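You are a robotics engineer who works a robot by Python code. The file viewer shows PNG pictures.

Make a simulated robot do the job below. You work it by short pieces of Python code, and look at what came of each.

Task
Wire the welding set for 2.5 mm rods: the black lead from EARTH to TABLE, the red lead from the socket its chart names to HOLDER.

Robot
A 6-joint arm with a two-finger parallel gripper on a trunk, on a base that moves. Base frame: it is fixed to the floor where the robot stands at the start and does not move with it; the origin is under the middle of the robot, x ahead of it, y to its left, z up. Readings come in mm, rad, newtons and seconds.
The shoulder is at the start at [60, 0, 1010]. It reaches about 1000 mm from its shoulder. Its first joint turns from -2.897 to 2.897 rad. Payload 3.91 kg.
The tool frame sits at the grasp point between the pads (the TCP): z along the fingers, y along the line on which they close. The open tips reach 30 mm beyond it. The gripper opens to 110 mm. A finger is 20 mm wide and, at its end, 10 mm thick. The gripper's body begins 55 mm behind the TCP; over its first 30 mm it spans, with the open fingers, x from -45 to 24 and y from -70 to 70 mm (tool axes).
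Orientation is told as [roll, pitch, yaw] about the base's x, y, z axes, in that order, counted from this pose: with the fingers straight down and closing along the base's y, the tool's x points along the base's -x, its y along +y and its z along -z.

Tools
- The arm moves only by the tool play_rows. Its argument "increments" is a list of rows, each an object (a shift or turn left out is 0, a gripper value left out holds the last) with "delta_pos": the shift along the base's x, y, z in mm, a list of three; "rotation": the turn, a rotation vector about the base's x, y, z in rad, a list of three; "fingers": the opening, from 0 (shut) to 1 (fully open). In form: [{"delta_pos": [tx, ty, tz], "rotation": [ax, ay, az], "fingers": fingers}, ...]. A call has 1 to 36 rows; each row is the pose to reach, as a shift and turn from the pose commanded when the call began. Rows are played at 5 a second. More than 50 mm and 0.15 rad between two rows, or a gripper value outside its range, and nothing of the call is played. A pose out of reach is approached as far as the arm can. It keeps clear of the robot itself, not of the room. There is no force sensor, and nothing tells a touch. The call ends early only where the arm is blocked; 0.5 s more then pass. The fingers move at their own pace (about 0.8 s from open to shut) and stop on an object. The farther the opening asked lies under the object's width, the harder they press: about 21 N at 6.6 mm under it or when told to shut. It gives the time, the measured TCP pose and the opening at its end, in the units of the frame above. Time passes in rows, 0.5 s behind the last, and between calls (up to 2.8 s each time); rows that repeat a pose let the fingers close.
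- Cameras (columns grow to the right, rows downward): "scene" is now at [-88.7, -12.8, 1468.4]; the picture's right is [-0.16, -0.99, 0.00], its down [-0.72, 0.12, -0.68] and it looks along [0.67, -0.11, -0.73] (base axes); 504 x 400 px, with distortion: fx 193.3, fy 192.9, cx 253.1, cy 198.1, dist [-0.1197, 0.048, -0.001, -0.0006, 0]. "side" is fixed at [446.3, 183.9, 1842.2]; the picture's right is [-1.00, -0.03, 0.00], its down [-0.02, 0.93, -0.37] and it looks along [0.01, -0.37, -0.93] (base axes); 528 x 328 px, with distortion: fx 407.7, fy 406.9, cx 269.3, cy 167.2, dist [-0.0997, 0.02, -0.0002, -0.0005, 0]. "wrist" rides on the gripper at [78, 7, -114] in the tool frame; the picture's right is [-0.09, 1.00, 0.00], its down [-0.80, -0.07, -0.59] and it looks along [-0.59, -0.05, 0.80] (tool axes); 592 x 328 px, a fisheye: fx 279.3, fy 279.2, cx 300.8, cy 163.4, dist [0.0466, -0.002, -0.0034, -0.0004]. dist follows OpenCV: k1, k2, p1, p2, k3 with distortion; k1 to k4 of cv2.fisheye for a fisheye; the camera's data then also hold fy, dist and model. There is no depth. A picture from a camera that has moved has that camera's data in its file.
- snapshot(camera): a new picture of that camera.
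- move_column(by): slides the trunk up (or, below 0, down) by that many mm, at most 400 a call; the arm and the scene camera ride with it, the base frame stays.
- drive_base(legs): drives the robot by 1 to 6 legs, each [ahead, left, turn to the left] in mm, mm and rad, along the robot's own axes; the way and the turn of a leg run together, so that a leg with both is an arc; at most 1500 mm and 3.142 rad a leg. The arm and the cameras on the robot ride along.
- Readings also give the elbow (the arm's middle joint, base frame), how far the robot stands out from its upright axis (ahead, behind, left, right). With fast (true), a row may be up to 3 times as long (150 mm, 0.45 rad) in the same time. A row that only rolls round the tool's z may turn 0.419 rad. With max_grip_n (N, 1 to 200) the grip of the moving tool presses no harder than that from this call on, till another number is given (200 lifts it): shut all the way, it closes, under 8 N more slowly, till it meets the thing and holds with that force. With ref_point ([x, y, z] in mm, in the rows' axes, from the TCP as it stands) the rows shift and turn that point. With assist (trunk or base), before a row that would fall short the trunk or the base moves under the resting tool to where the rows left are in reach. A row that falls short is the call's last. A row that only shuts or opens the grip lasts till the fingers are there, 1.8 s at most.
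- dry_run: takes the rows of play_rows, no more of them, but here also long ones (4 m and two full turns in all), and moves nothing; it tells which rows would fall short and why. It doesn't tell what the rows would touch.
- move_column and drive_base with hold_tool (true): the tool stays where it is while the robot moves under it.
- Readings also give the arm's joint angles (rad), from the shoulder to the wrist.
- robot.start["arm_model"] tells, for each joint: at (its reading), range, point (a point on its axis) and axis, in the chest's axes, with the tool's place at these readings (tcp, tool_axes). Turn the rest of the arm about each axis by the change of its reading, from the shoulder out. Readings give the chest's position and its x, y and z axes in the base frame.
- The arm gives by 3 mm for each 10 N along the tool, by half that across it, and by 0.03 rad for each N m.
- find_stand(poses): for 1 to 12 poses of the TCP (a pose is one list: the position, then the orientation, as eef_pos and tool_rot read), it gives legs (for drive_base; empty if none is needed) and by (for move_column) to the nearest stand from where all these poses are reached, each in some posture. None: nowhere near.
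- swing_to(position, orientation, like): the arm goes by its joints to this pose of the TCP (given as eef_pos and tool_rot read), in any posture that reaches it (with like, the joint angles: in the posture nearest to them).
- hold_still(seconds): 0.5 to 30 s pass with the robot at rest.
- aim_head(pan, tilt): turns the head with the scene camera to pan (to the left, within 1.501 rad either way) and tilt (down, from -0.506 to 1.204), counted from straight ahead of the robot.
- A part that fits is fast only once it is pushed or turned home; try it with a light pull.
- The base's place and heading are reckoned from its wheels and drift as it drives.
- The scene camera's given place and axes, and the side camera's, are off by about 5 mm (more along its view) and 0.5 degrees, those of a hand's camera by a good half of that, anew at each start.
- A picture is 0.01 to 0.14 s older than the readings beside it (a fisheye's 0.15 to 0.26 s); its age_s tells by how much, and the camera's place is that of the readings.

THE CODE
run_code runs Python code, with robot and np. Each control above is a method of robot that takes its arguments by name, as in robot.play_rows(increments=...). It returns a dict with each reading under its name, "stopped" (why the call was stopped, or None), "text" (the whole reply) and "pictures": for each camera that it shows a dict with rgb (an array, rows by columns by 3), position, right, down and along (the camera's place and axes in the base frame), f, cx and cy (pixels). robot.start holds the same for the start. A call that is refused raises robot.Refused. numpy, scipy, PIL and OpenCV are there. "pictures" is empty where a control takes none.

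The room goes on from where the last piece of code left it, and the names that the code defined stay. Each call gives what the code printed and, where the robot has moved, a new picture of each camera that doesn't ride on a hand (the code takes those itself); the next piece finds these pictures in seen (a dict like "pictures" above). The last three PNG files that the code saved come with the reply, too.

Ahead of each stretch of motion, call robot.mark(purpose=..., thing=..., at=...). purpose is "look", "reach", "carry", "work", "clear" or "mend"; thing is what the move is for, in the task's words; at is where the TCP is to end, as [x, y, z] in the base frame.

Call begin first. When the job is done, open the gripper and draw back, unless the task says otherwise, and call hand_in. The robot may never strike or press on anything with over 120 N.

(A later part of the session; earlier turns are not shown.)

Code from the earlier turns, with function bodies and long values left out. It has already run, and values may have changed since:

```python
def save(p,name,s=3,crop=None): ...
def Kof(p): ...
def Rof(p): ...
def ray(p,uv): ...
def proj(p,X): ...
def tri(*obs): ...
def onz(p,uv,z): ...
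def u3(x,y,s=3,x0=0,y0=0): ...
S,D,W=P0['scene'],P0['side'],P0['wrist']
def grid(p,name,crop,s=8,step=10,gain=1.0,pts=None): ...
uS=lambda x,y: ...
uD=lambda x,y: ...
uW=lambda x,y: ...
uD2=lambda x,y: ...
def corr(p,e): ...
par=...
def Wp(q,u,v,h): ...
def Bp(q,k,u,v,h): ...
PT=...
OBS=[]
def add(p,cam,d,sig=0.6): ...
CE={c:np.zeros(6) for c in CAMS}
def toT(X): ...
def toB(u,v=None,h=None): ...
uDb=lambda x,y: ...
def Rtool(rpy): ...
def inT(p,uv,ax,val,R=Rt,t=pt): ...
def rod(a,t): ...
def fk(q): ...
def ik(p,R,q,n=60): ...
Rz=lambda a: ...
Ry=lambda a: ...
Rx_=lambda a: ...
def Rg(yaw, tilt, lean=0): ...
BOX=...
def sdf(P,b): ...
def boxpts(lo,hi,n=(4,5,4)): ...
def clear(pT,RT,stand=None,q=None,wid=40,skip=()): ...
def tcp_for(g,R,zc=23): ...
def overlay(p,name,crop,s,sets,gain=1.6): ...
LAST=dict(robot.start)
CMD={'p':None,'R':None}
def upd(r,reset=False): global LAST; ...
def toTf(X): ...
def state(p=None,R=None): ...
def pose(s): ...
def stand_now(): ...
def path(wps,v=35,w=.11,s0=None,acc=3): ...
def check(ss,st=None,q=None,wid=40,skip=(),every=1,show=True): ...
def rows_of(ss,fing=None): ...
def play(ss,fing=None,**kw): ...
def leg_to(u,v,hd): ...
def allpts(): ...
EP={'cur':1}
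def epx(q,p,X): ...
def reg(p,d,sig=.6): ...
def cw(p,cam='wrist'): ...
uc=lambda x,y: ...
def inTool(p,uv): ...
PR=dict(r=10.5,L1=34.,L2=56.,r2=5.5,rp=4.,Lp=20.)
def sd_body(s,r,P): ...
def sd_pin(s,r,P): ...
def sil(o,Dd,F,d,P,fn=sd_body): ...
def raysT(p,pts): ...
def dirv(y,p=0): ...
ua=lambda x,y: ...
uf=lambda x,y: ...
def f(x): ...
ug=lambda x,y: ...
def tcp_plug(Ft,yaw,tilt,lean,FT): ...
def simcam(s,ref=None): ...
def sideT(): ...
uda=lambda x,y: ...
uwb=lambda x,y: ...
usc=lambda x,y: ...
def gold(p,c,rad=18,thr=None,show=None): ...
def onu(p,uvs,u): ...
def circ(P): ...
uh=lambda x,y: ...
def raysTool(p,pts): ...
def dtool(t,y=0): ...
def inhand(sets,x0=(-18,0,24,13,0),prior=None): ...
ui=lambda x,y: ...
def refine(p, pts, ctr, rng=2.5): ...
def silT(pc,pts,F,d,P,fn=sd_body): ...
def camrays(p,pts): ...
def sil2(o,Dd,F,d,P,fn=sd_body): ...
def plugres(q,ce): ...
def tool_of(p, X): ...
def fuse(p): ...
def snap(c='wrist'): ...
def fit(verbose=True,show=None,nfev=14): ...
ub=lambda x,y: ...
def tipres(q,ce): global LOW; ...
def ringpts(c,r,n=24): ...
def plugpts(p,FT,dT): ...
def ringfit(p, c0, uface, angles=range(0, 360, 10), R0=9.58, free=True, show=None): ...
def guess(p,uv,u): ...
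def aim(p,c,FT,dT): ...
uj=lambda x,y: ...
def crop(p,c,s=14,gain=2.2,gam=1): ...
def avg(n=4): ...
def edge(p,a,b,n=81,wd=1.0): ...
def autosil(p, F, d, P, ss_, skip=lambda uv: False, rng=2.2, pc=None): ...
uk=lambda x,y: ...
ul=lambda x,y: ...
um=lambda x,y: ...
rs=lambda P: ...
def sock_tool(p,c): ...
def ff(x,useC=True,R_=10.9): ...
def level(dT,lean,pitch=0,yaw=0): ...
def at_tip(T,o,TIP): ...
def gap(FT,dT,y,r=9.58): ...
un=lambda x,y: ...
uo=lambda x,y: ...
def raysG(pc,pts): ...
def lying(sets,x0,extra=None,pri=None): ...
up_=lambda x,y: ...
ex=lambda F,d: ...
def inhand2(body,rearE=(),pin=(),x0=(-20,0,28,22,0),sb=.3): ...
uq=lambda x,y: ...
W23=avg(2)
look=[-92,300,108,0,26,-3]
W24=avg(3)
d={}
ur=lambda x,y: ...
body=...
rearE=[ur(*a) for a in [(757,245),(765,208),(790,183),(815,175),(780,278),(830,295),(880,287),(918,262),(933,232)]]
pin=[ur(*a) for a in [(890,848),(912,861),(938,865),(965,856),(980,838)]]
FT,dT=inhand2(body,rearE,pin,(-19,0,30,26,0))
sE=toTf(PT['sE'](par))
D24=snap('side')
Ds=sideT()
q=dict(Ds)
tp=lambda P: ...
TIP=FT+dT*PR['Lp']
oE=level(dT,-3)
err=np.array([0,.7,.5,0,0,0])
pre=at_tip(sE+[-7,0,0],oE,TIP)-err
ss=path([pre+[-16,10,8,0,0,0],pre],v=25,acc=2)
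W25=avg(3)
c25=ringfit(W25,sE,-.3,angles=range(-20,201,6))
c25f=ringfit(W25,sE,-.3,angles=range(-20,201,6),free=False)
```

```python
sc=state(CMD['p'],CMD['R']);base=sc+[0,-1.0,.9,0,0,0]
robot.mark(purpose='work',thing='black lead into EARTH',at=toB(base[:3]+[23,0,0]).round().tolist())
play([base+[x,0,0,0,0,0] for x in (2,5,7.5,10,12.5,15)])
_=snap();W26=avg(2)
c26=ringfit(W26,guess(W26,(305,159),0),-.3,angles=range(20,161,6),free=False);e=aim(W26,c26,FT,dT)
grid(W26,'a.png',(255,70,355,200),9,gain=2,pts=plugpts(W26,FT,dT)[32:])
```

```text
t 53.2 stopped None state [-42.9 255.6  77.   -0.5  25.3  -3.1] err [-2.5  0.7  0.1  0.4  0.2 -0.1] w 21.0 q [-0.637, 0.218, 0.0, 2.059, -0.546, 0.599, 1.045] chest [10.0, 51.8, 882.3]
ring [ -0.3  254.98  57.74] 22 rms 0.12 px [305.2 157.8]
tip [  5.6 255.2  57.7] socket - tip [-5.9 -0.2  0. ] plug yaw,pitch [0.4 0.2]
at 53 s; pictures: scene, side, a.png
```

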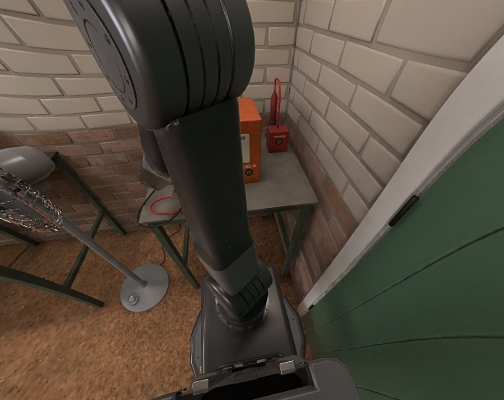

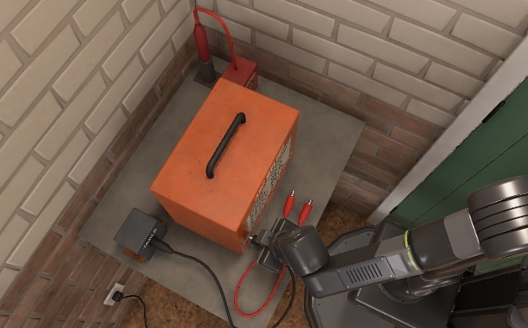

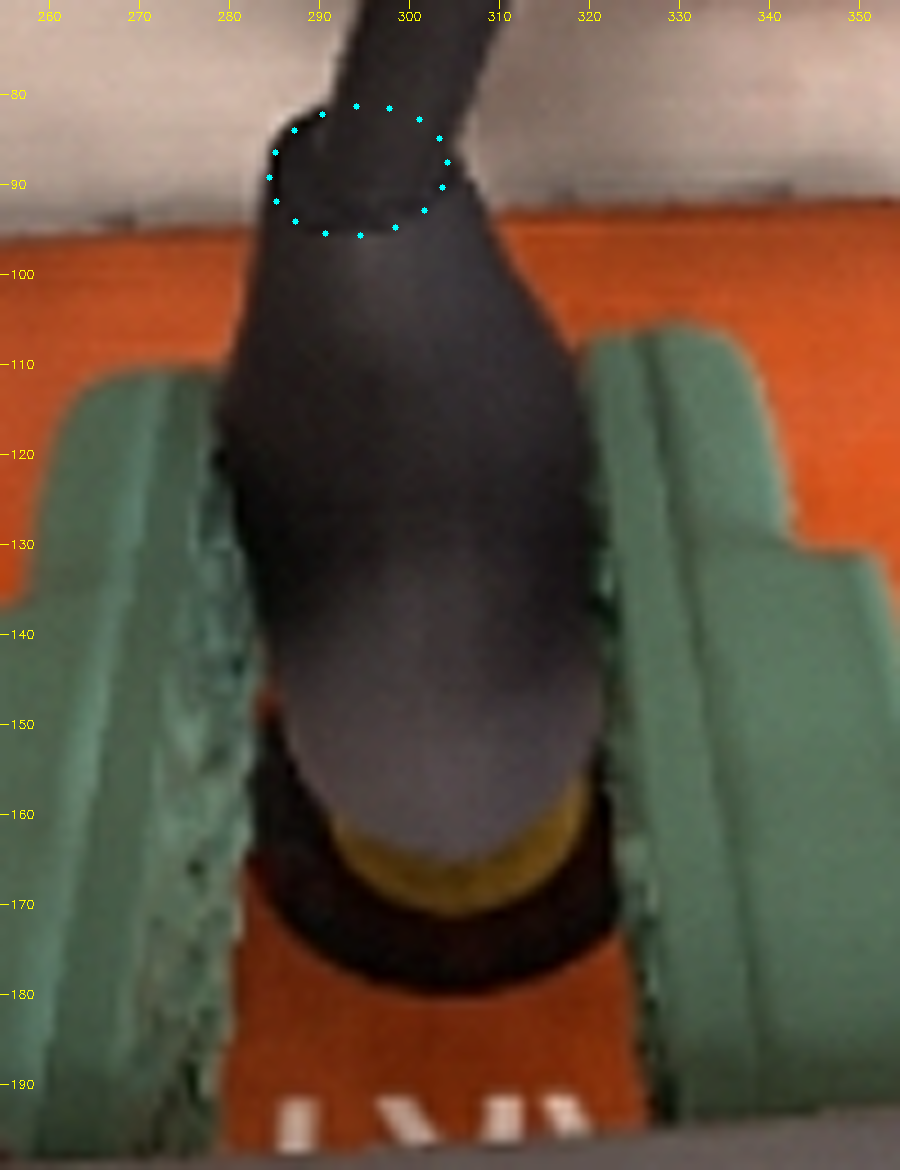

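```python
play([base+[x,0,0,0,0,0] for x in (18,21,24,27,29.5)])
_=snap();W27=avg(2)
def ringgap(p,lo=166,hi=186):
    y=edge(p,(305,lo),(305,hi),n=161,wd=1.5)[1];return y,gap(FT,dT,y,15.7)
print(ringgap(W26,174,186),ringgap(W27,167,180))
grid(W27,'a.png',(255,70,355,200),9,gain=2.5,pts=plugpts(W27,FT,dT)[32:])
```

```text
t 54.5 stopped None state [-33.9 255.6  77.2  -0.3  24.6  -3. ] err [-8.1  0.7  0.3  0.5 -0.5 -0. ] w 20.9 q [-0.62, 0.241, 0.0, 2.025, -0.511, 0.613, 0.997] chest [7.8, 52.0, 881.1]
(np.float64(180.37529294952213), 11.6) (np.float64(173.98880287994146), 2.3)
at 55 s; pictures: scene, side, a.png
```

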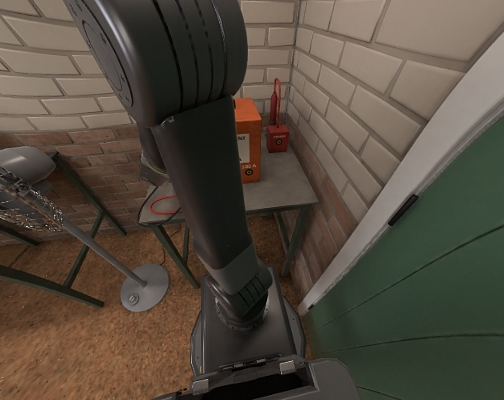

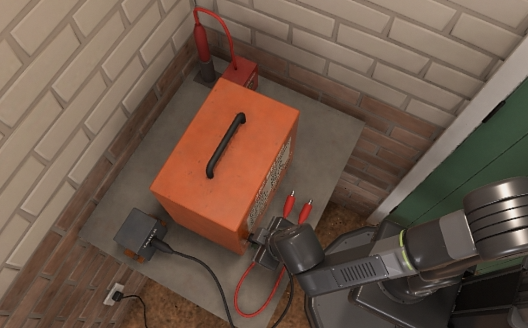

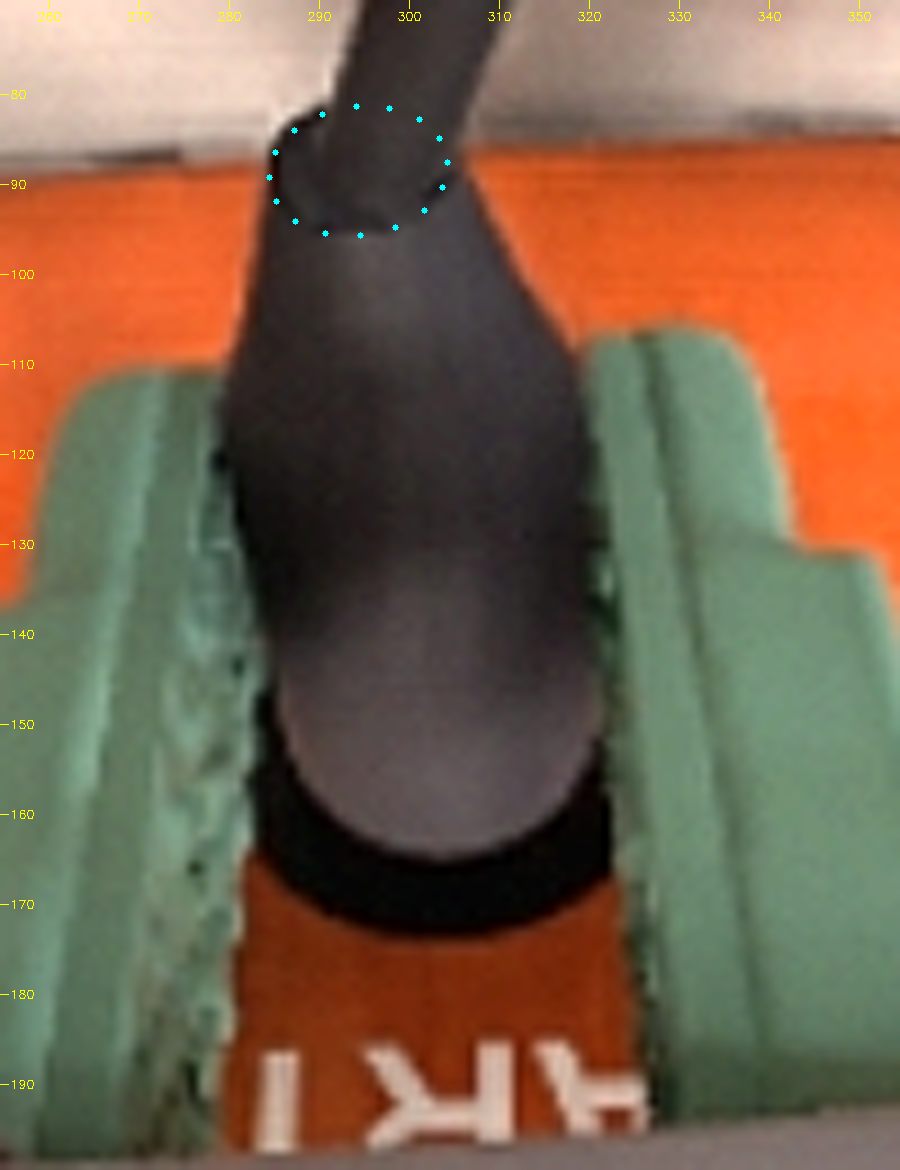

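```python
play([base+[x,0,0,0,0,0] for x in (26,22.5,19.8)])
_=snap();W28=avg(2);print(ringgap(W28,167,180))
grid(W28,'a.png',(255,70,355,200),7,gain=2.5,pts=plugpts(W28,FT,dT)[32:])
grid(W24,'b.png',(60,30,180,125),12,gain=1.2)
grid(snap('side'),'c.png',(200,170,340,328),7,gain=1.4)
```

```text
t 55.4 stopped None state [-34.2 255.5  76.7  -0.4  25.4  -2.9] err [ 1.4  0.6 -0.2  0.4  0.3  0.1] w 20.9 q [-0.627, 0.23, 0.0, 2.044, -0.541, 0.595, 1.03] chest [10.6, 52.2, 880.9]
(np.float64(173.9874977579815), 2.3)
at 55 s; pictures: scene, side, a.png, b.png, c.png
```

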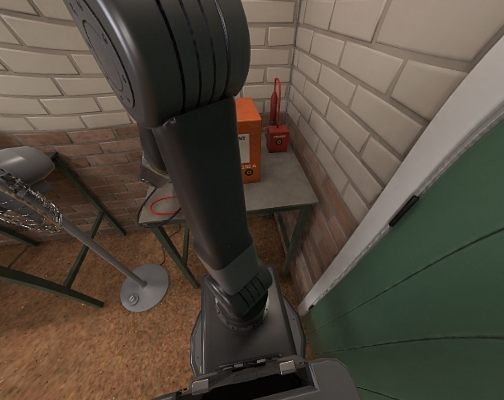

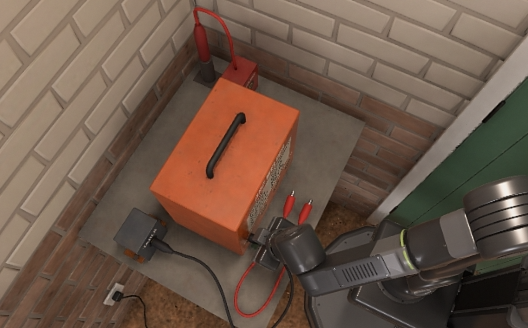

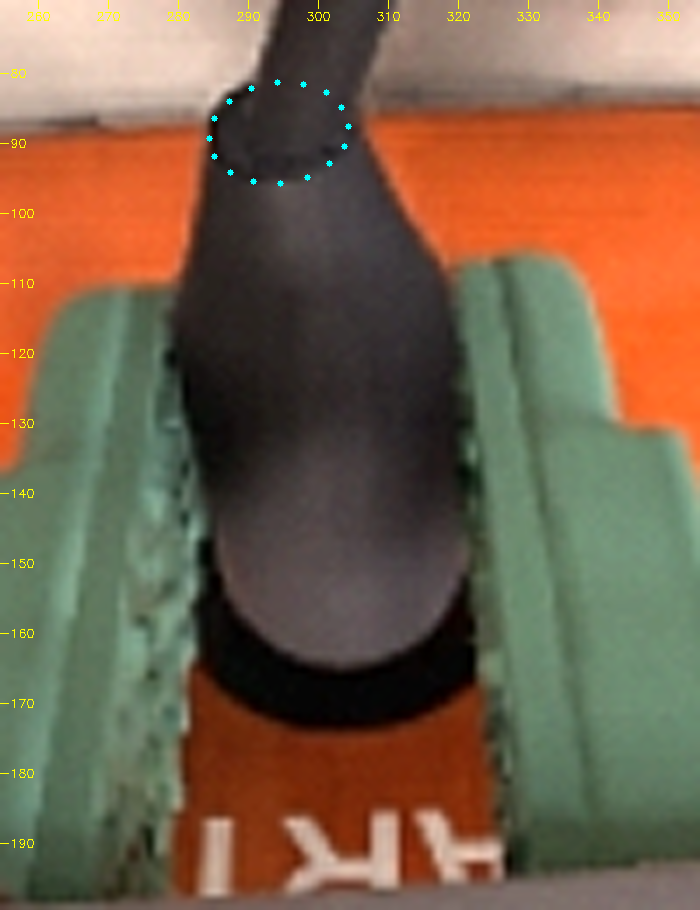

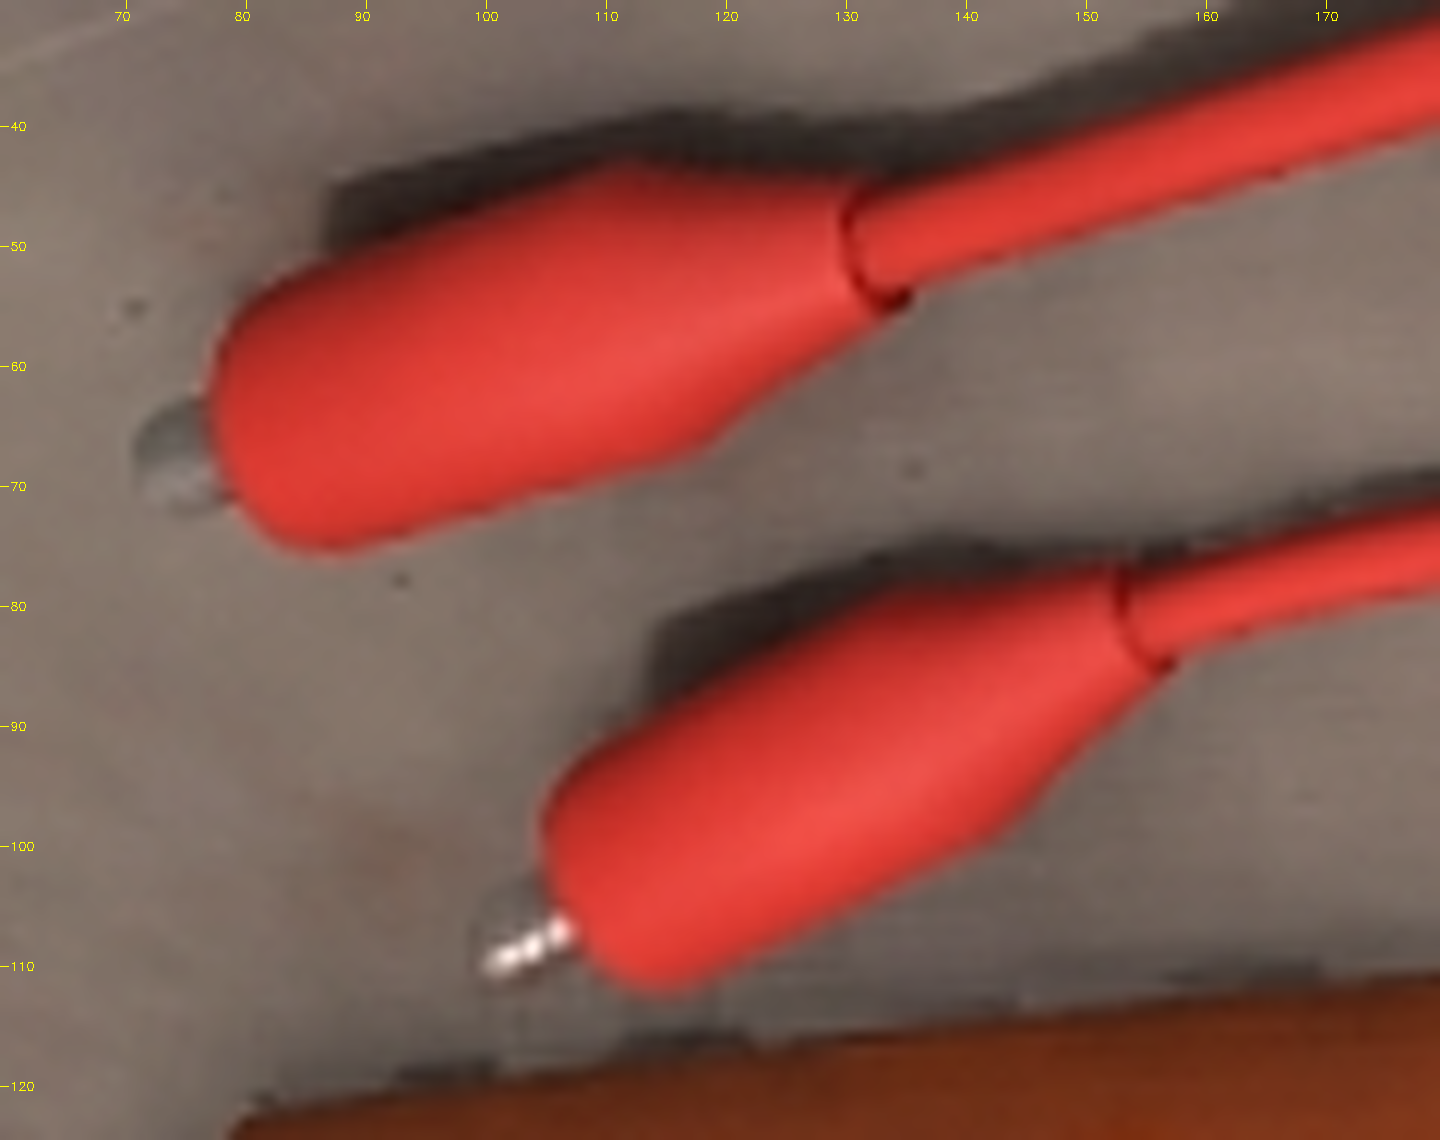

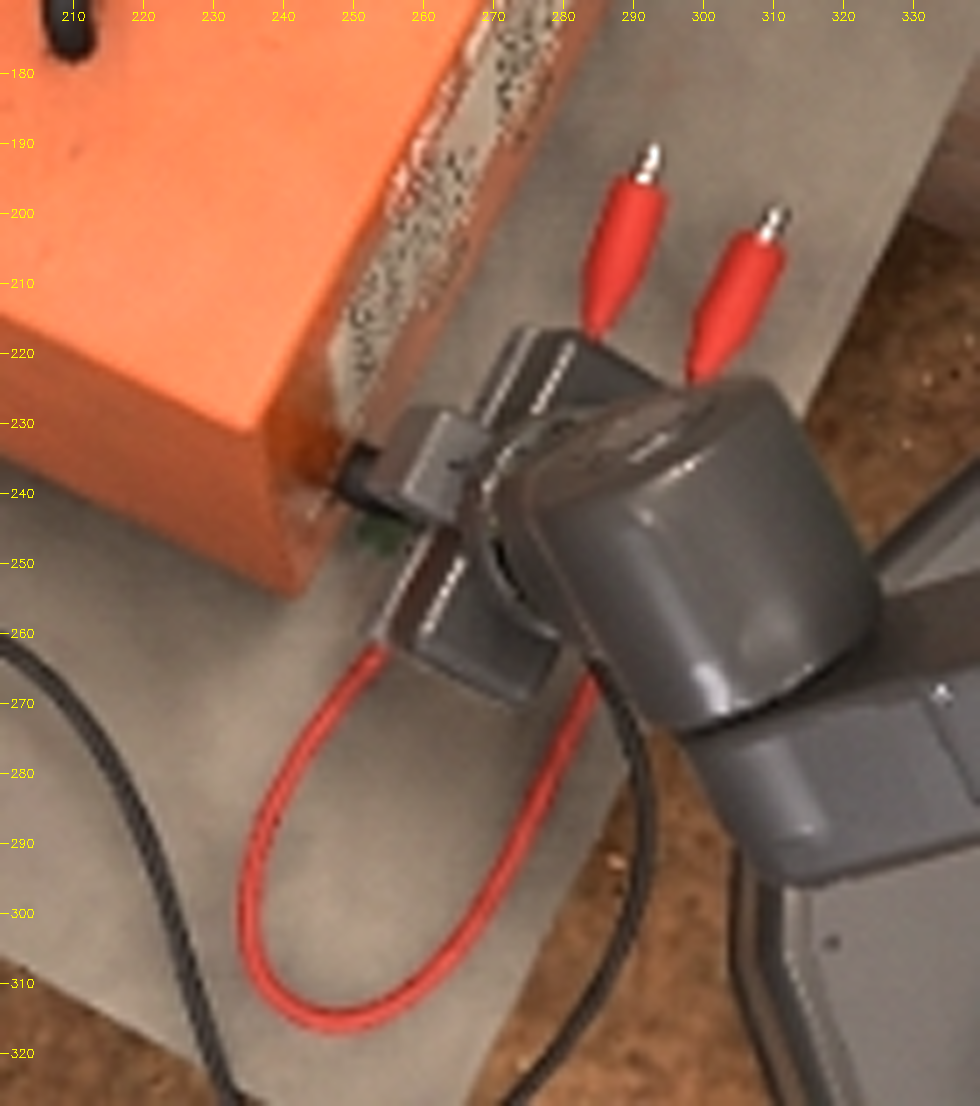

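```python
us=lambda x,y:u3(x,y,12,60,30)
def ep0(p,cam):
    c=corr(p,CE[cam]+p.get('e',0));cc=np.array([140.,30,0]);M=Rz(-par['e0t']);q=dict(c)
    q['position']=M@(c['position']-cc-np.array([par['e0x'],par['e0y'],0]))+cc
    for k in('right','down','along'): q[k]=M@c[k]
    return q
Ds=sideT();W0c=ep0(W,'wrist')
bB=[us(*a) for a in [(203,410),(222,335),(270,285),(400,235),(520,190),(620,158),(740,178),(850,185),(890,315),(800,375),(700,455),(560,495),(420,535),(330,555),(265,535),(225,485)]]
pB=[us(*a) for a in [(185,398),(145,425),(133,465),(160,508),(205,512)]]
bA=[us(*a) for a in [(538,840),(555,785),(610,735),(750,665),(890,590),(1000,580),(1115,568),(1170,675),(1080,755),(995,838),(860,910),(720,982),(660,996),(600,975),(555,905)]]
ut=lambda x,y:u3(x,y,7,200,170)
XB=lying([(cw(W24),bB,.4,0),(cw(W24),pB,.6,1),(W0c,[uW(*a) for a in [(680,74),(720,76),(770,92),(665,125),(740,147),(790,143)]],1.5,0),(Ds,[ut(*a) for a in [(736,230),(715,270),(692,325),(785,255),(770,295),(748,335)]],2,0)],[-94,103,14,-89,8],lambda F,d:(proj(cw(W24),toB(F-d*PR['L2']))-us(878,250))/.7)
XA=lying([(cw(W24),bA,.4,0),(W0c,[uW(*a) for a in [(665,207),(700,206),(745,208),(665,262),(700,262),(745,260)]],1.5,0),(Ds,[ut(*a) for a in [(616,177),(600,220),(584,265),(667,195),(655,240),(638,280)]],2,0)],[-43,101,14,-80,8],lambda F,d:(proj(cw(W24),toB(F-d*PR['L2']))-us(1147,620))/.7)
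BOX['earthcab']=([-150,248,40],[-55,285,62])
dB=dirv(*XB[3:]);gB=XB[:3]-dB*22;oB=[XB[3],21,0];R=Rg(*oB);tgB=tcp_for(gB,R,19.5);preB=tgB-R[:,2]*60
print('F in tool',(R.T@(XB[:3]-tgB)).round(1),'low',(np.array([[x,y,28] for x in(-10,10) for y in(-28,28)])@R.T+tgB)[:,2].min().round(1))
print(clear(tgB,R,stand_now(),LAST['joint angles'],36))
sH=toTf(PT['sH'](par))
for tr in (-128,-60,0):
  for lean in (0,-6):
    R=Rg(0,13,lean);print(tr,lean,clear(tcp_for(sH-[22,0,0],R,20),R,stand_now()[:3]+(tr,),[0,.5,0,1.4,0,1,0],21))
```

```text
F,yaw,pitch [-94.2 103.7  11.6 -90.2   3.5] sd [0.6 1.2 0.9 0.7 1. ] rms 0.83 shoulder [-94.1 137.1   9.6] rear [-94.  159.1   8.2]
F,yaw,pitch [-44.7 104.1  18.  -83.7  15.5] sd [0.7 1.  0.8 1.2 1.7] rms 0.74 shoulder [-48.2 136.1   9. ] rear [-50.5 157.2   3.1]
F in tool [-21.    0.   26.1] low -1.3
(array([-0.42714522,  0.33385514,  0.        ,  2.0614196 , -0.41371828,  0.94704152,  2.27641369]), np.float64(0.00029301919845977644), {'body': (37, 'welder'), 'cam': (14, 'earthplug'), 'neck': (52, 'welder'), 'fing': (66, 'welder'), 'fore': (94, 'welder'), 'wrist': (42, 'welder')})
-128 0 (array([ 0.33504543,  0.74986573,  0.        ,  1.09203501,  0.08390609,  1.08682966, -0.3695078 ]), np.float64(0.0001505774529556465), {'body': (23, 'wallR'), 'cam': (65, 'wallR'), 'neck': (38, 'wallR'), 'fing': (12, 'HOLDER'), 'fore': (15, 'welder'), 'wrist': (26, 'wallR')})
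-128 -6 (array([ 0.29744297,  0.73303835,  0.        ,  1.14823355, -0.03668005,  1.01307347, -0.29718865]), np.float64(0.016122518381770402), {'body': (27, 'holder'), 'cam': (74, 'wallR'), 'neck': (45, 'holder'), 'fing': (12, 'HOLDER'), 'fore': (-5, 'welder'), 'wrist': (13, 'welder')})
-60 0 (array([ 0.33518323,  0.82589925,  0.        ,  1.16306063,  0.09200437,  0.94034666, -0.38486715]), np.float64(0.00020798328320205313), {'body': (23, 'wallR'), 'cam': (65, 'wallR'), 'neck': (38, 'wallR'), 'fing': (12, 'HOLDER'), 'fore': (23, 'welder'), 'wrist': (26, 'wallR')})
-60 -6 (array([ 0.29751648,  0.81148901,  0.        ,  1.22048333, -0.04095676,  0.86247825, -0.29002373]), np.float64(0.02752703887038059), {'body': (27, 'holder'), 'cam': (74, 'wallR'), 'neck': (45, 'holder'), 'fing': (12, 'HOLDER'), 'fore': (-1, 'welder'), 'wrist': (13, 'welder')})
0 0 (array([ 0.33533772,  0.90827275,  0.        ,  1.20028375,  0.10159744,  0.82131976, -0.40002263]), np.float64(0.0003719614868570485), {'body': (23, 'wallR'), 'cam': (65, 'wallR'), 'neck': (38, 'wallR'), 'fing': (12, 'HOLDER'), 'fore': (26, 'welder'), 'wrist': (26, 'wallR')})
0 -6 (array([ 0.29761503,  0.89620396,  0.        ,  1.25942716, -0.04616144,  0.73894507, -0.28263912]), np.float64(5.669219876317312e-05), {'body': (27, 'holder'), 'cam': (74, 'wallR'), 'neck': (45, 'holder'), 'fing': (12, 'HOLDER'), 'fore': (0, 'welder'), 'wrist': (13, 'welder')})
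at 55 s; pictures: none, as the robot has not moved
```

```python
s0=base+[22.3,0,0,0,0,0];R=Rg(*s0[3:])
oB=[XB[3],17,0];RB=Rg(*oB);tgB=tcp_for(gB,RB,20.5);preB=tgB-RB[:,2]*60
ss=np.r_[[s0,s0],path([np.r_[s0[:3]-R[:,2]*45,s0[3:]],[-88,205,135,-42,21,-1],np.r_[preB,oB]],s0=s0,v=38,w=.125,acc=2)]
check(ss[3:],wid=36,every=3)
robot.mark(purpose='clear',thing='black lead in EARTH',at=toB(ss[4][:3]).round().tolist())
fing=[.33]*len(ss)
play(ss[:4],fing[:4]) if False else None
robot.mark(purpose='reach',thing='red lead',at=toB(tgB).round().tolist())
play(ss,fing)
_=snap();W29=avg(2);grid(W29,'w.png',(0,0,592,328),3,step=20,gain=1.2,pts=proj(cw(W29),allpts()))
grid(W29,'a.png',(240,20,420,150),8,gain=1.3)
```

```text
0 [-60. 255. 123.  -2.  25.  -3.] [-0.69  0.1   2.   -0.46  0.78  1.  ]  {'fing': (22, 'earthplug')}
3 [-81. 228. 133. -23.  23.  -2.] [-0.69  0.07  1.99 -0.45  0.97  1.33]  {'fing': (33, 'earthplug')}
6 [-89. 202. 135. -44.  21.  -1.] [-0.64  0.08  1.96 -0.41  1.1   1.6 ]  {}
9 [-92. 177. 122. -66.  19.  -0.] [-0.56  0.12  1.94 -0.36  1.15  1.86]  {}
12 [-94. 153.  93. -87.  17.  -0.] [-0.46  0.19  1.95 -0.31  1.14  2.12]  {}
13 [-94. 149.  87. -90.  17.   0.] [-0.44  0.21  1.95 -0.3   1.13  2.16]  {}
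min {'body': (37, 'welder', 10), 'cam': (64, 'welder', 13), 'neck': (52, 'welder', 13), 'fing': (22, 'earthplug', 0), 'fore': (88, 'welder', 13), 'wrist': (46, 'welder', 13)}
t 59.2 stopped None state [-93.8 148.5  86.3 -90.2  17.1   0. ] err [ 0.2 -0.6 -0.9  0.1  0.1 -0. ] w 35.5 q [-0.447, 0.206, 0.0, 1.957, -0.298, 1.131, 2.168] chest [10.1, 52.1, 880.9]
at 59 s; pictures: scene, side, w.png, a.png
```

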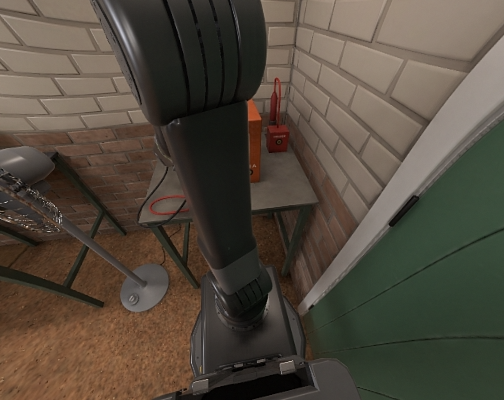

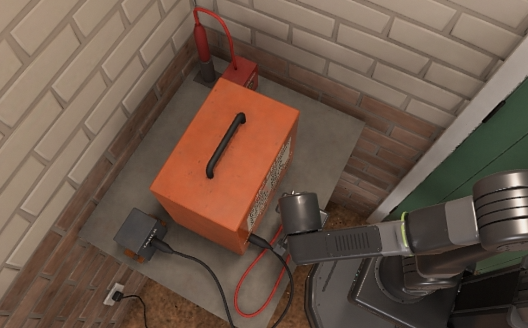

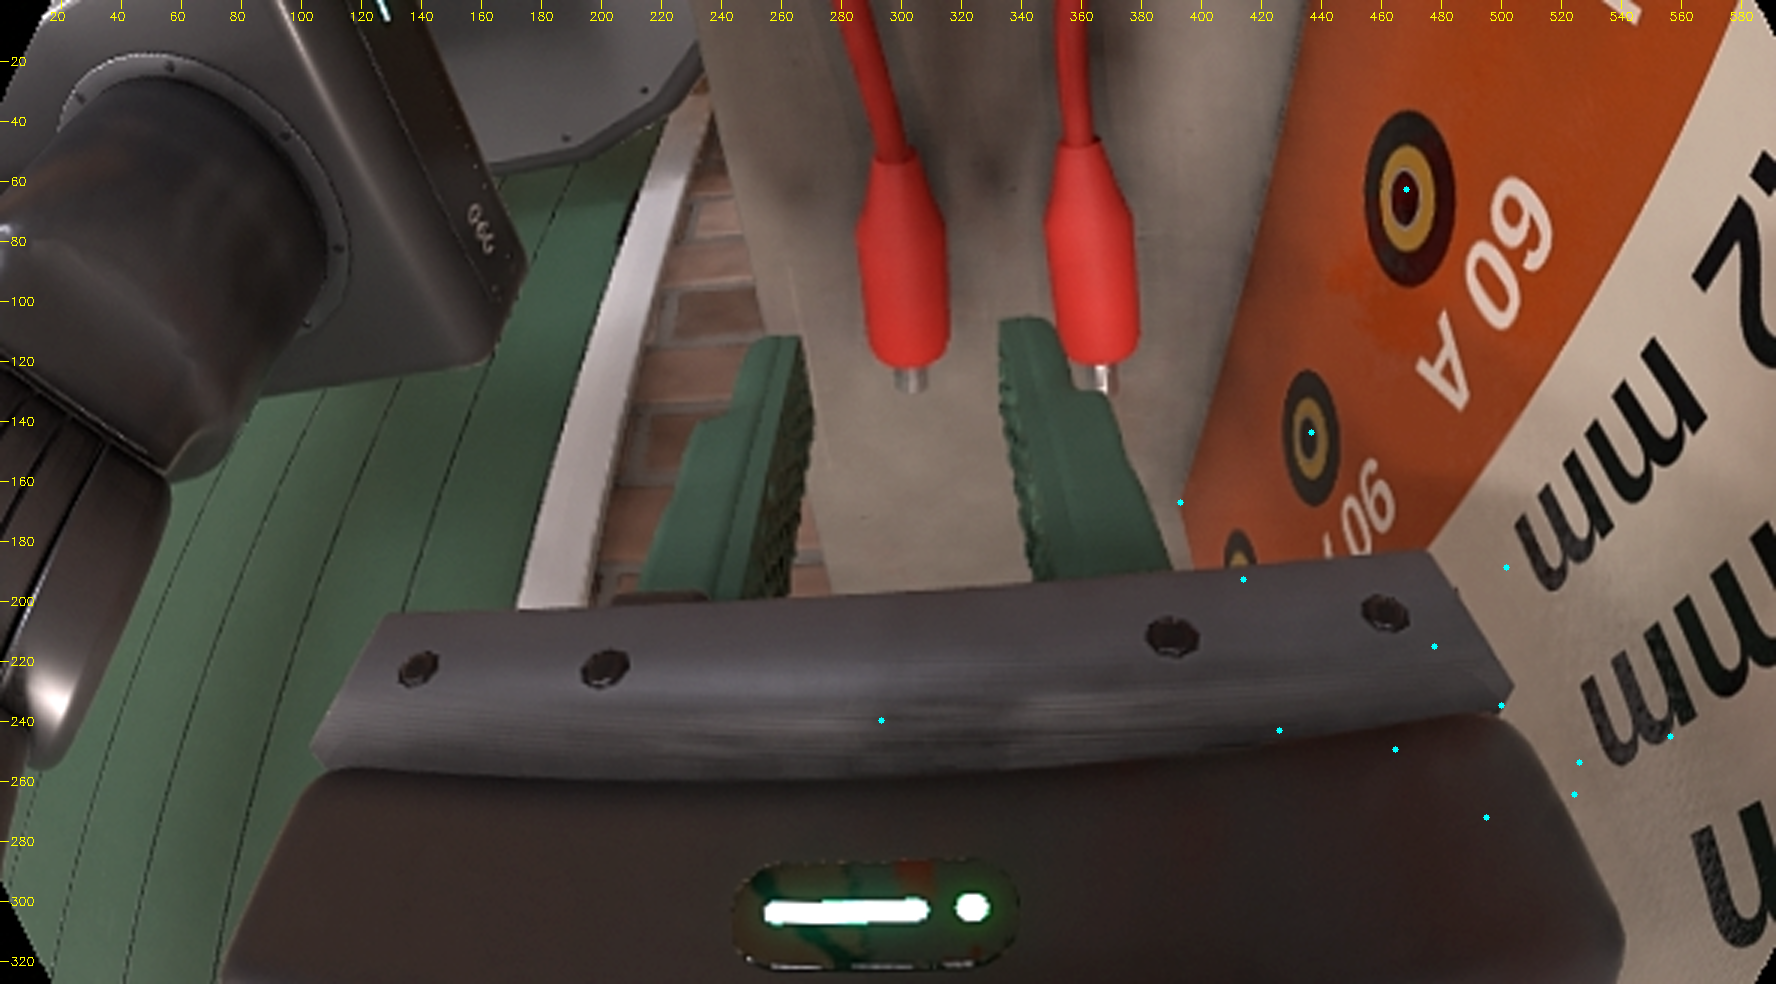

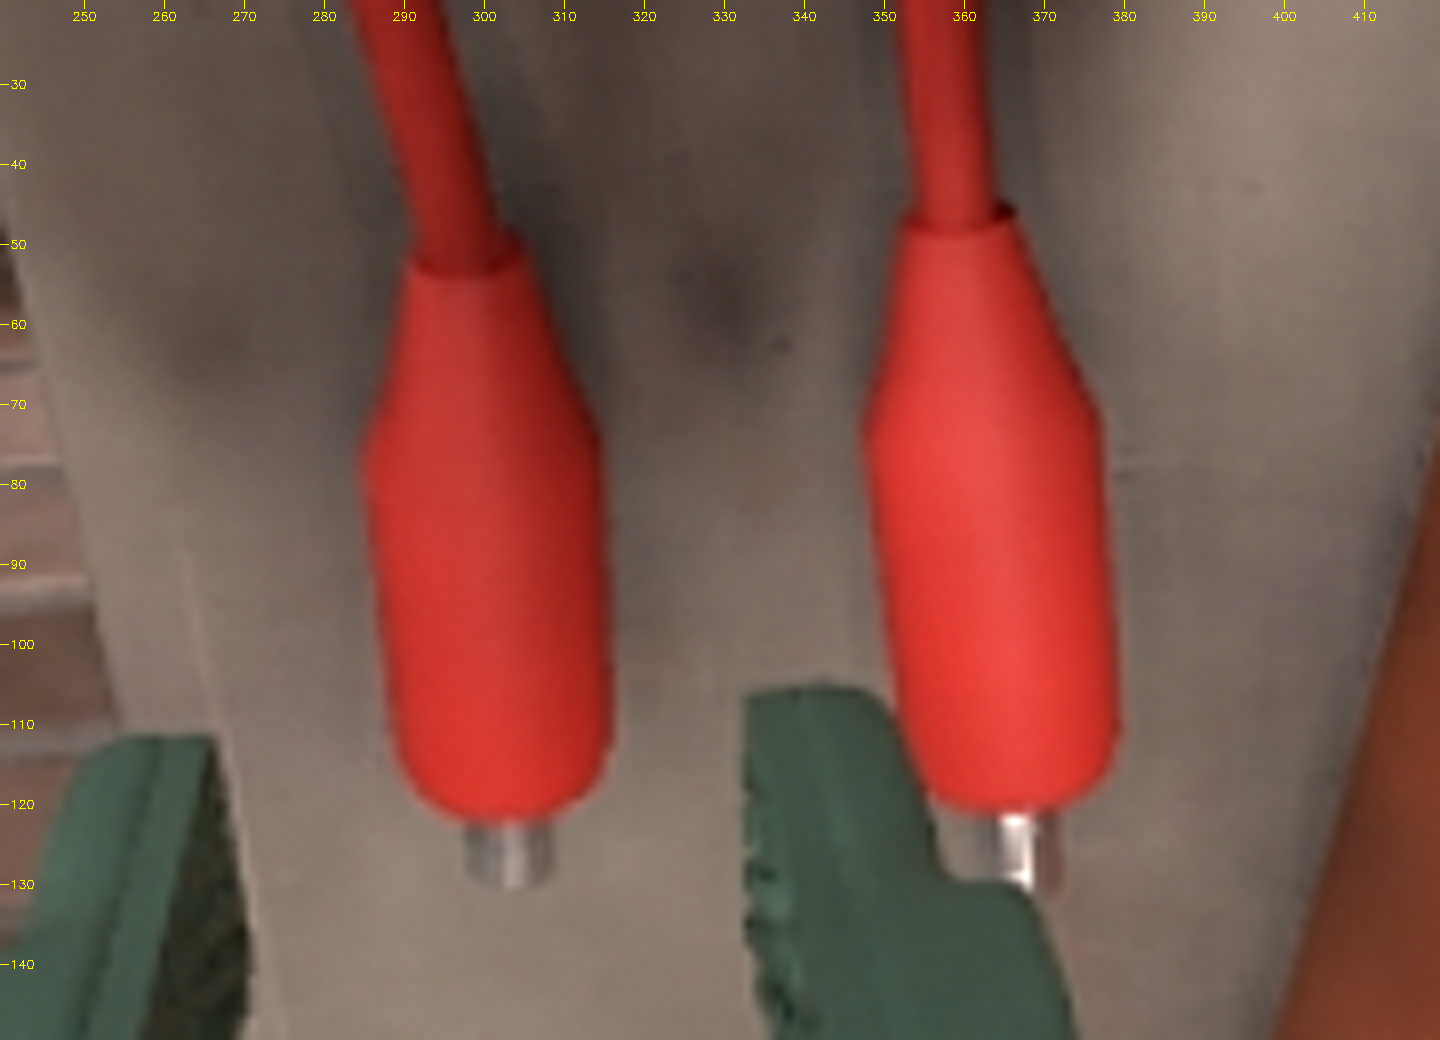

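```python
d={}
for k,uv in (('s60',(468.5,66)),('s90',(436.5,145.5))):
    c=ringfit(W29,guess(W29,uv,0),-.3,free=False);d[k]=proj(cw(W29),toB(c))
reg(W29,d,.4);reg(W25,dict(sE=(305.4,168.8)),.3)
fit(show=['ox','oy','zt','th','hs','vE','v90','v60','Hu','Hv','Hh'])
uv_=lambda x,y:u3(x,y,8,240,20)
bB2=[uv_(*a) for a in [(408,270),(390,370),(361,460),(372,570),(385,690),(397,760),(430,803),(470,819),(510,822),(560,806),(600,772),(614,715),(608,580),(600,440),(562,335),(528,245)]]
pB2=[uv_(*a) for a in [(465,835),(468,865),(490,885),(515,890),(545,875),(555,835)]]
bA2=[uv_(*a) for a in [(900,232),(884,335),(863,430),(873,530),(890,660),(945,802),(1000,813),(1060,803),(1105,772),(1121,725),(1112,580),(1101,420),(1058,310),(1020,215)]]
Ds=sideT()
XB=lying([(cw(W24),bB,.6,0),(cw(W24),pB,.8,1),(cw(W29),bB2,.4,0),(cw(W29),pB2,.5,1)],XB,lambda F,d:np.r_[(proj(cw(W24),toB(F-d*PR['L2']))-us(878,250))/1,(proj(cw(W29),toB(F-d*PR['L2']))-uv_(467,255))/.7])
XA=lying([(cw(W24),bA,.6,0),(cw(W29),bA2,.4,0)],XA,lambda F,d:np.r_[(proj(cw(W24),toB(F-d*PR['L2']))-us(1147,620))/1,(proj(cw(W29),toB(F-d*PR['L2']))-uv_(960,218))/.7])
dB=dirv(*XB[3:]);gB=XB[:3]-dB*22;oB=[XB[3],17,0];RB=Rg(*oB);tgB=tcp_for(gB,RB,20)
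low=(np.array([[x,y,27.6] for x in(-10,10) for y in(-28,28)])@RB.T+tgB)[:,2].min();tgB[2]+=max(0,.6-low)
print('F in tool',(RB.T@(XB[:3]-tgB)).round(1),'low',low,tgB)
```

```text
ring [ -0.3  175.7   58.11] 36 rms 0.14 px [468.2  65.7]
ring [ -0.3  107.37  57.58] 31 rms 0.22 px [436.  145.6]
{'ox': (384.1, 1.0), 'oy': (-261.7, 1.4), 'zt': (803.8, 1.1), 'th': (-0.43, 0.004), 'hs': (57.5, 0.8), 'v90': (109.1, 1.1), 'v60': (177.1, 1.1), 'vE': (255.5, 1.3), 'Hu': (196.7, 1.5), 'Hv': (-128.2, 1.7), 'Hh': (57.8, 1.2)}
[-0.2949  0.7002  0.2141 -0.004   0.0018  0.0003] [0.3927 0.7891 0.967  0.0018 0.0021 0.0017]
rms 0.6667080380226417
42 wrist tFL [ 0.3 -1.9]
F,yaw,pitch [-93.9 102.8  10.7 -91.6   4.5] sd [0.2 0.4 0.4 0.3 0.7] rms 0.81 shoulder [-93.  136.2   8.1] rear [-92.4 158.1   6.4]
F,yaw,pitch [-44.3 103.8  17.7 -83.9  15.7] sd [0.4 0.5 0.7 0.6 1.3] rms 0.69 shoulder [-47.8 135.9   8.6] rear [-50.  156.9   2.6]
F in tool [-21.    0.   26.5] low -1.1772559212474896 [-93.15885138 130.56391498  29.91772831]
at 59 s; pictures: none, as the robot has not moved
```

```python
sg=np.r_[tgB[0]-.2,tgB[1]+.3,28.9,oB]
ss=path([sg],v=24,acc=2);check(ss,wid=36,show=False)
play(np.r_[ss,[sg],[sg]],[.33]*(len(ss)+1)+[0.])
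_=snap();W30=avg(3);grid(W30,'a.png',(255,50,355,200),8,gain=1.4)
```

```text
min {'body': (35, 'welder', 2), 'cam': (22, 'earthplug', 3), 'neck': (50, 'welder', 2), 'fing': (65, 'welder', 1), 'fore': (87, 'welder', 1), 'wrist': (41, 'welder', 2)}
t 61.1 stopped None state [-93.2 130.2  28.7 -91.5  17.1   0.3] err [ 0.2 -0.7 -0.2  0.   0.1  0.3] w 20.9 q [-0.386, 0.314, 0.0, 2.053, -0.346, 0.925, 2.213] chest [10.3, 52.0, 880.9]
at 61 s; pictures: scene, side, a.png
```

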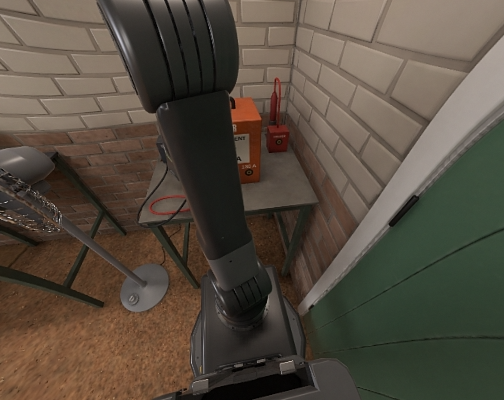

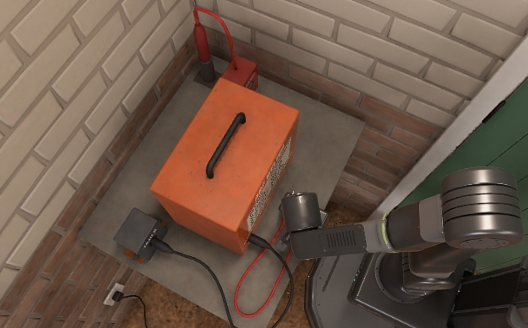

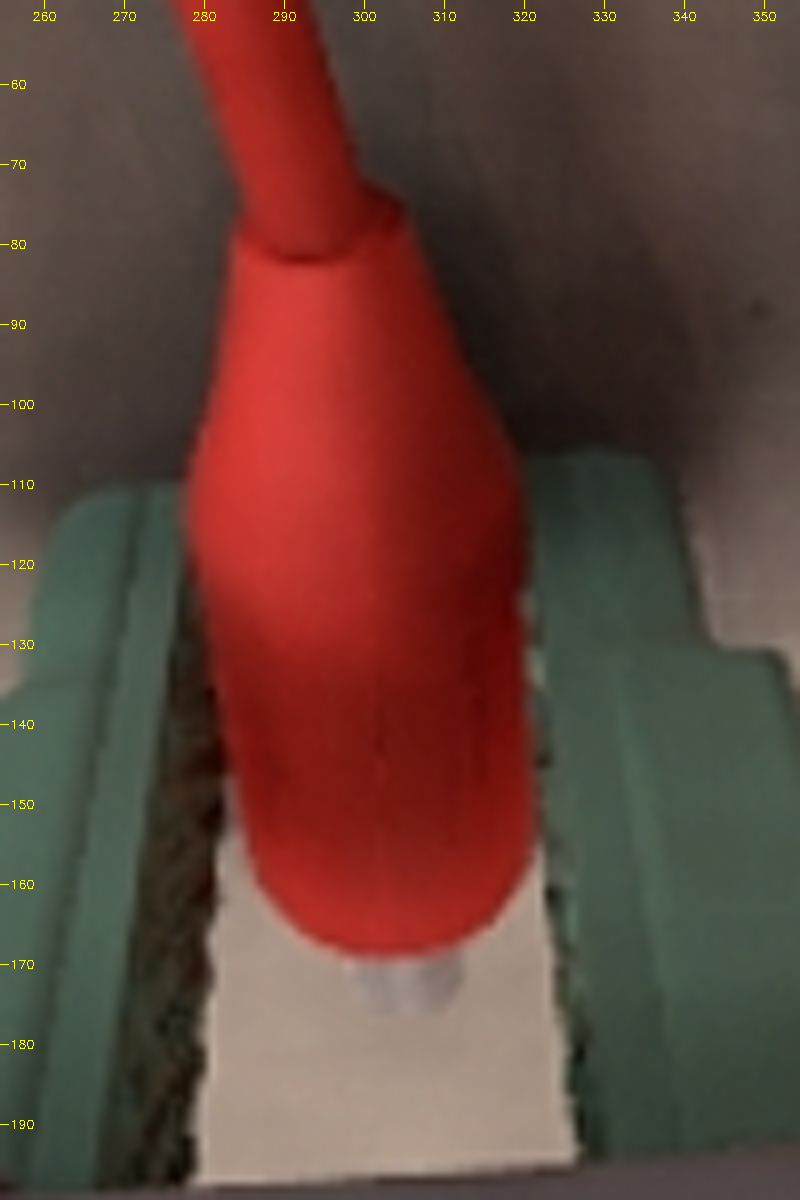

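```python
uw_=lambda x,y:u3(x,y,8,255,50)
body=[uw_(*a) for a in [(185,505),(195,580),(215,680),(235,790),(255,870),(290,920),(335,948),(385,957),(440,948),(490,920),(525,870),(537,820),(530,700),(527,520),(523,470)]]
rearE=[uw_(*a) for a in [(236,228),(265,254),(305,264),(350,256),(390,235),(406,212),(390,192),(368,183)]]
pin=[uw_(*a) for a in [(353,970),(365,1000),(390,1014),(420,1016),(450,1005),(463,975)]]
FT,dT=inhand2(body,rearE,pin,(-20,0,24,13,0));TIP=FT+dT*PR['Lp']
sH=toTf(PT['sH'](par));oH=level(dT,2);preH=at_tip(sH+[-7,0,0],oH,TIP);print(sH,preH)
look=[100,-128,105,-16,13,4]
print(proj(simcam(look,W30),[PT[k](par) for k in('sH','HFRb','HFLb','HFRt','HFLt')]).round())
ss=path([[-96,105,62,-90,17,0],[-100,0,72,-72,16,2],[-55,-95,88,-42,14,4],[25,-125,100,-22,13,4],look],v=36,w=.11)
q=check(ss,wid=21,every=2);check(path([preH,preH+[22,0,0,0,0,0]],s0=look),q=q,wid=21,every=2);print(robot.dry_run(increments=rows_of(ss))['text'])
Sx=snap('scene');Sq=corr(Sx,CE['scene'])
Dq=dict(sideT());Dq['rgb']=snap('side')['rgb']
overlay(Dq,'c.png',(190,20,400,160),6,[(np.array([toB(u,-201,0) for u in range(-136,400,20)]),(0,255,255)),(np.array([toB(u,-220,0) for u in range(-136,400,20)]),(255,0,255))],gain=1.5)
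```

```text
in hand [-18.3   0.2  21.5  14.5   0.1] sd [0.7 0.1 0.9 0.6 0.2] rms 0.62 tip [-34.1   0.3  25.5] shoulder [14.1  0.2 13.1]
[ 195.69912815 -128.15942897   57.78108324] [ 149.27600843 -128.92843384   73.94854117   -0.09048733   14.48408855    2.        ]
[[335. 179.]
 [284. 148.]
 [369. 120.]
 [291. 244.]
 [403. 214.]]
0 [-94. 125.  39. -91.  17.   0.] [-0.37  0.29  2.04 -0.34  0.96  2.18]  {'cam': (32, 'earthplug')}
2 [-97.  79.  66. -87.  17.   0.] [-0.23  0.21  2.04 -0.35  0.98  1.96]  {}
4 [-100.   14.   71.  -75.   16.    2.] [-0.    0.17  2.06 -0.36  0.84  1.55]  {}
6 [-95. -35.  77. -63.  15.   3.] [ 0.19  0.18  2.01 -0.26  0.77  1.09]  {}
8 [-74. -74.  83. -51.  15.   4.] [ 0.33  0.23  1.89 -0.11  0.77  0.64]  {}
10 [ -47. -101.   90.  -39.   14.    4.] [0.41 0.3  1.76 0.   0.83 0.27]  {'fore': (33, 'welder')}
12 [  -3. -120.   97.  -27.   13.    4.] [ 0.44  0.4   1.59  0.08  0.92 -0.  ]  {'body': (29, 'wallR'), 'fore': (26, 'welder')}
14 [  65. -127.  103.  -18.   13.    4.] [ 0.4   0.53  1.38  0.1   1.02 -0.13]  {'body': (20, 'wallR'), 'wrist': (28, 'wallR')}
16 [ 100. -128.  105.  -16.   13.    4.] [ 0.38  0.59  1.28  0.1   1.06 -0.14]  {'body': (18, 'wallR'), 'wrist': (25, 'wallR')}
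min {'body': (18, 'wallR', 16), 'cam': (32, 'earthplug', 0), 'neck': (37, 'wallR', 16), 'fing': (57, 'wallR', 15), 'fore': (26, 'welder', 11), 'wrist': (25, 'wallR', 16)}
0 [ 101. -128.  101.  -14.   13.    4.] [ 0.38  0.59  1.28  0.11  1.05 -0.17]  {'body': (18, 'wallR'), 'wrist': (25, 'wallR')}
2 [ 116. -129.   84.   -5.   14.    3.] [ 0.38  0.64  1.25  0.13  1.03 -0.34]  {'body': (17, 'wallR'), 'neck': (33, 'wallR'), 'fore': (27, 'welder'), 'wrist': (21, 'wallR')}
4 [ 161. -129.   74.   -0.   14.    2.] [ 0.36  0.74  1.12  0.14  1.06 -0.41]  {'body': (17, 'wallR'), 'neck': (30, 'wallR'), 'fing': (20, 'HOLDER'), 'fore': (19, 'welder'), 'wrist': (18, 'wallR')}
5 [ 171. -129.   74.   -0.   14.    2.] [ 0.35  0.75  1.09  0.13  1.08 -0.4 ]  {'body': (17, 'wallR'), 'neck': (30, 'wallR'), 'fing': (10, 'HOLDER'), 'fore': (18, 'welder'), 'wrist': (18, 'wallR')}
min {'body': (17, 'wallR', 2), 'cam': (60, 'wallR', 3), 'neck': (30, 'wallR', 3), 'fing': (10, 'HOLDER', 5), 'fore': (18, 'welder', 5), 'wrist': (18, 'wallR', 3)}
every row is in reach
at 61 s; pictures: scene, side, c.png
```

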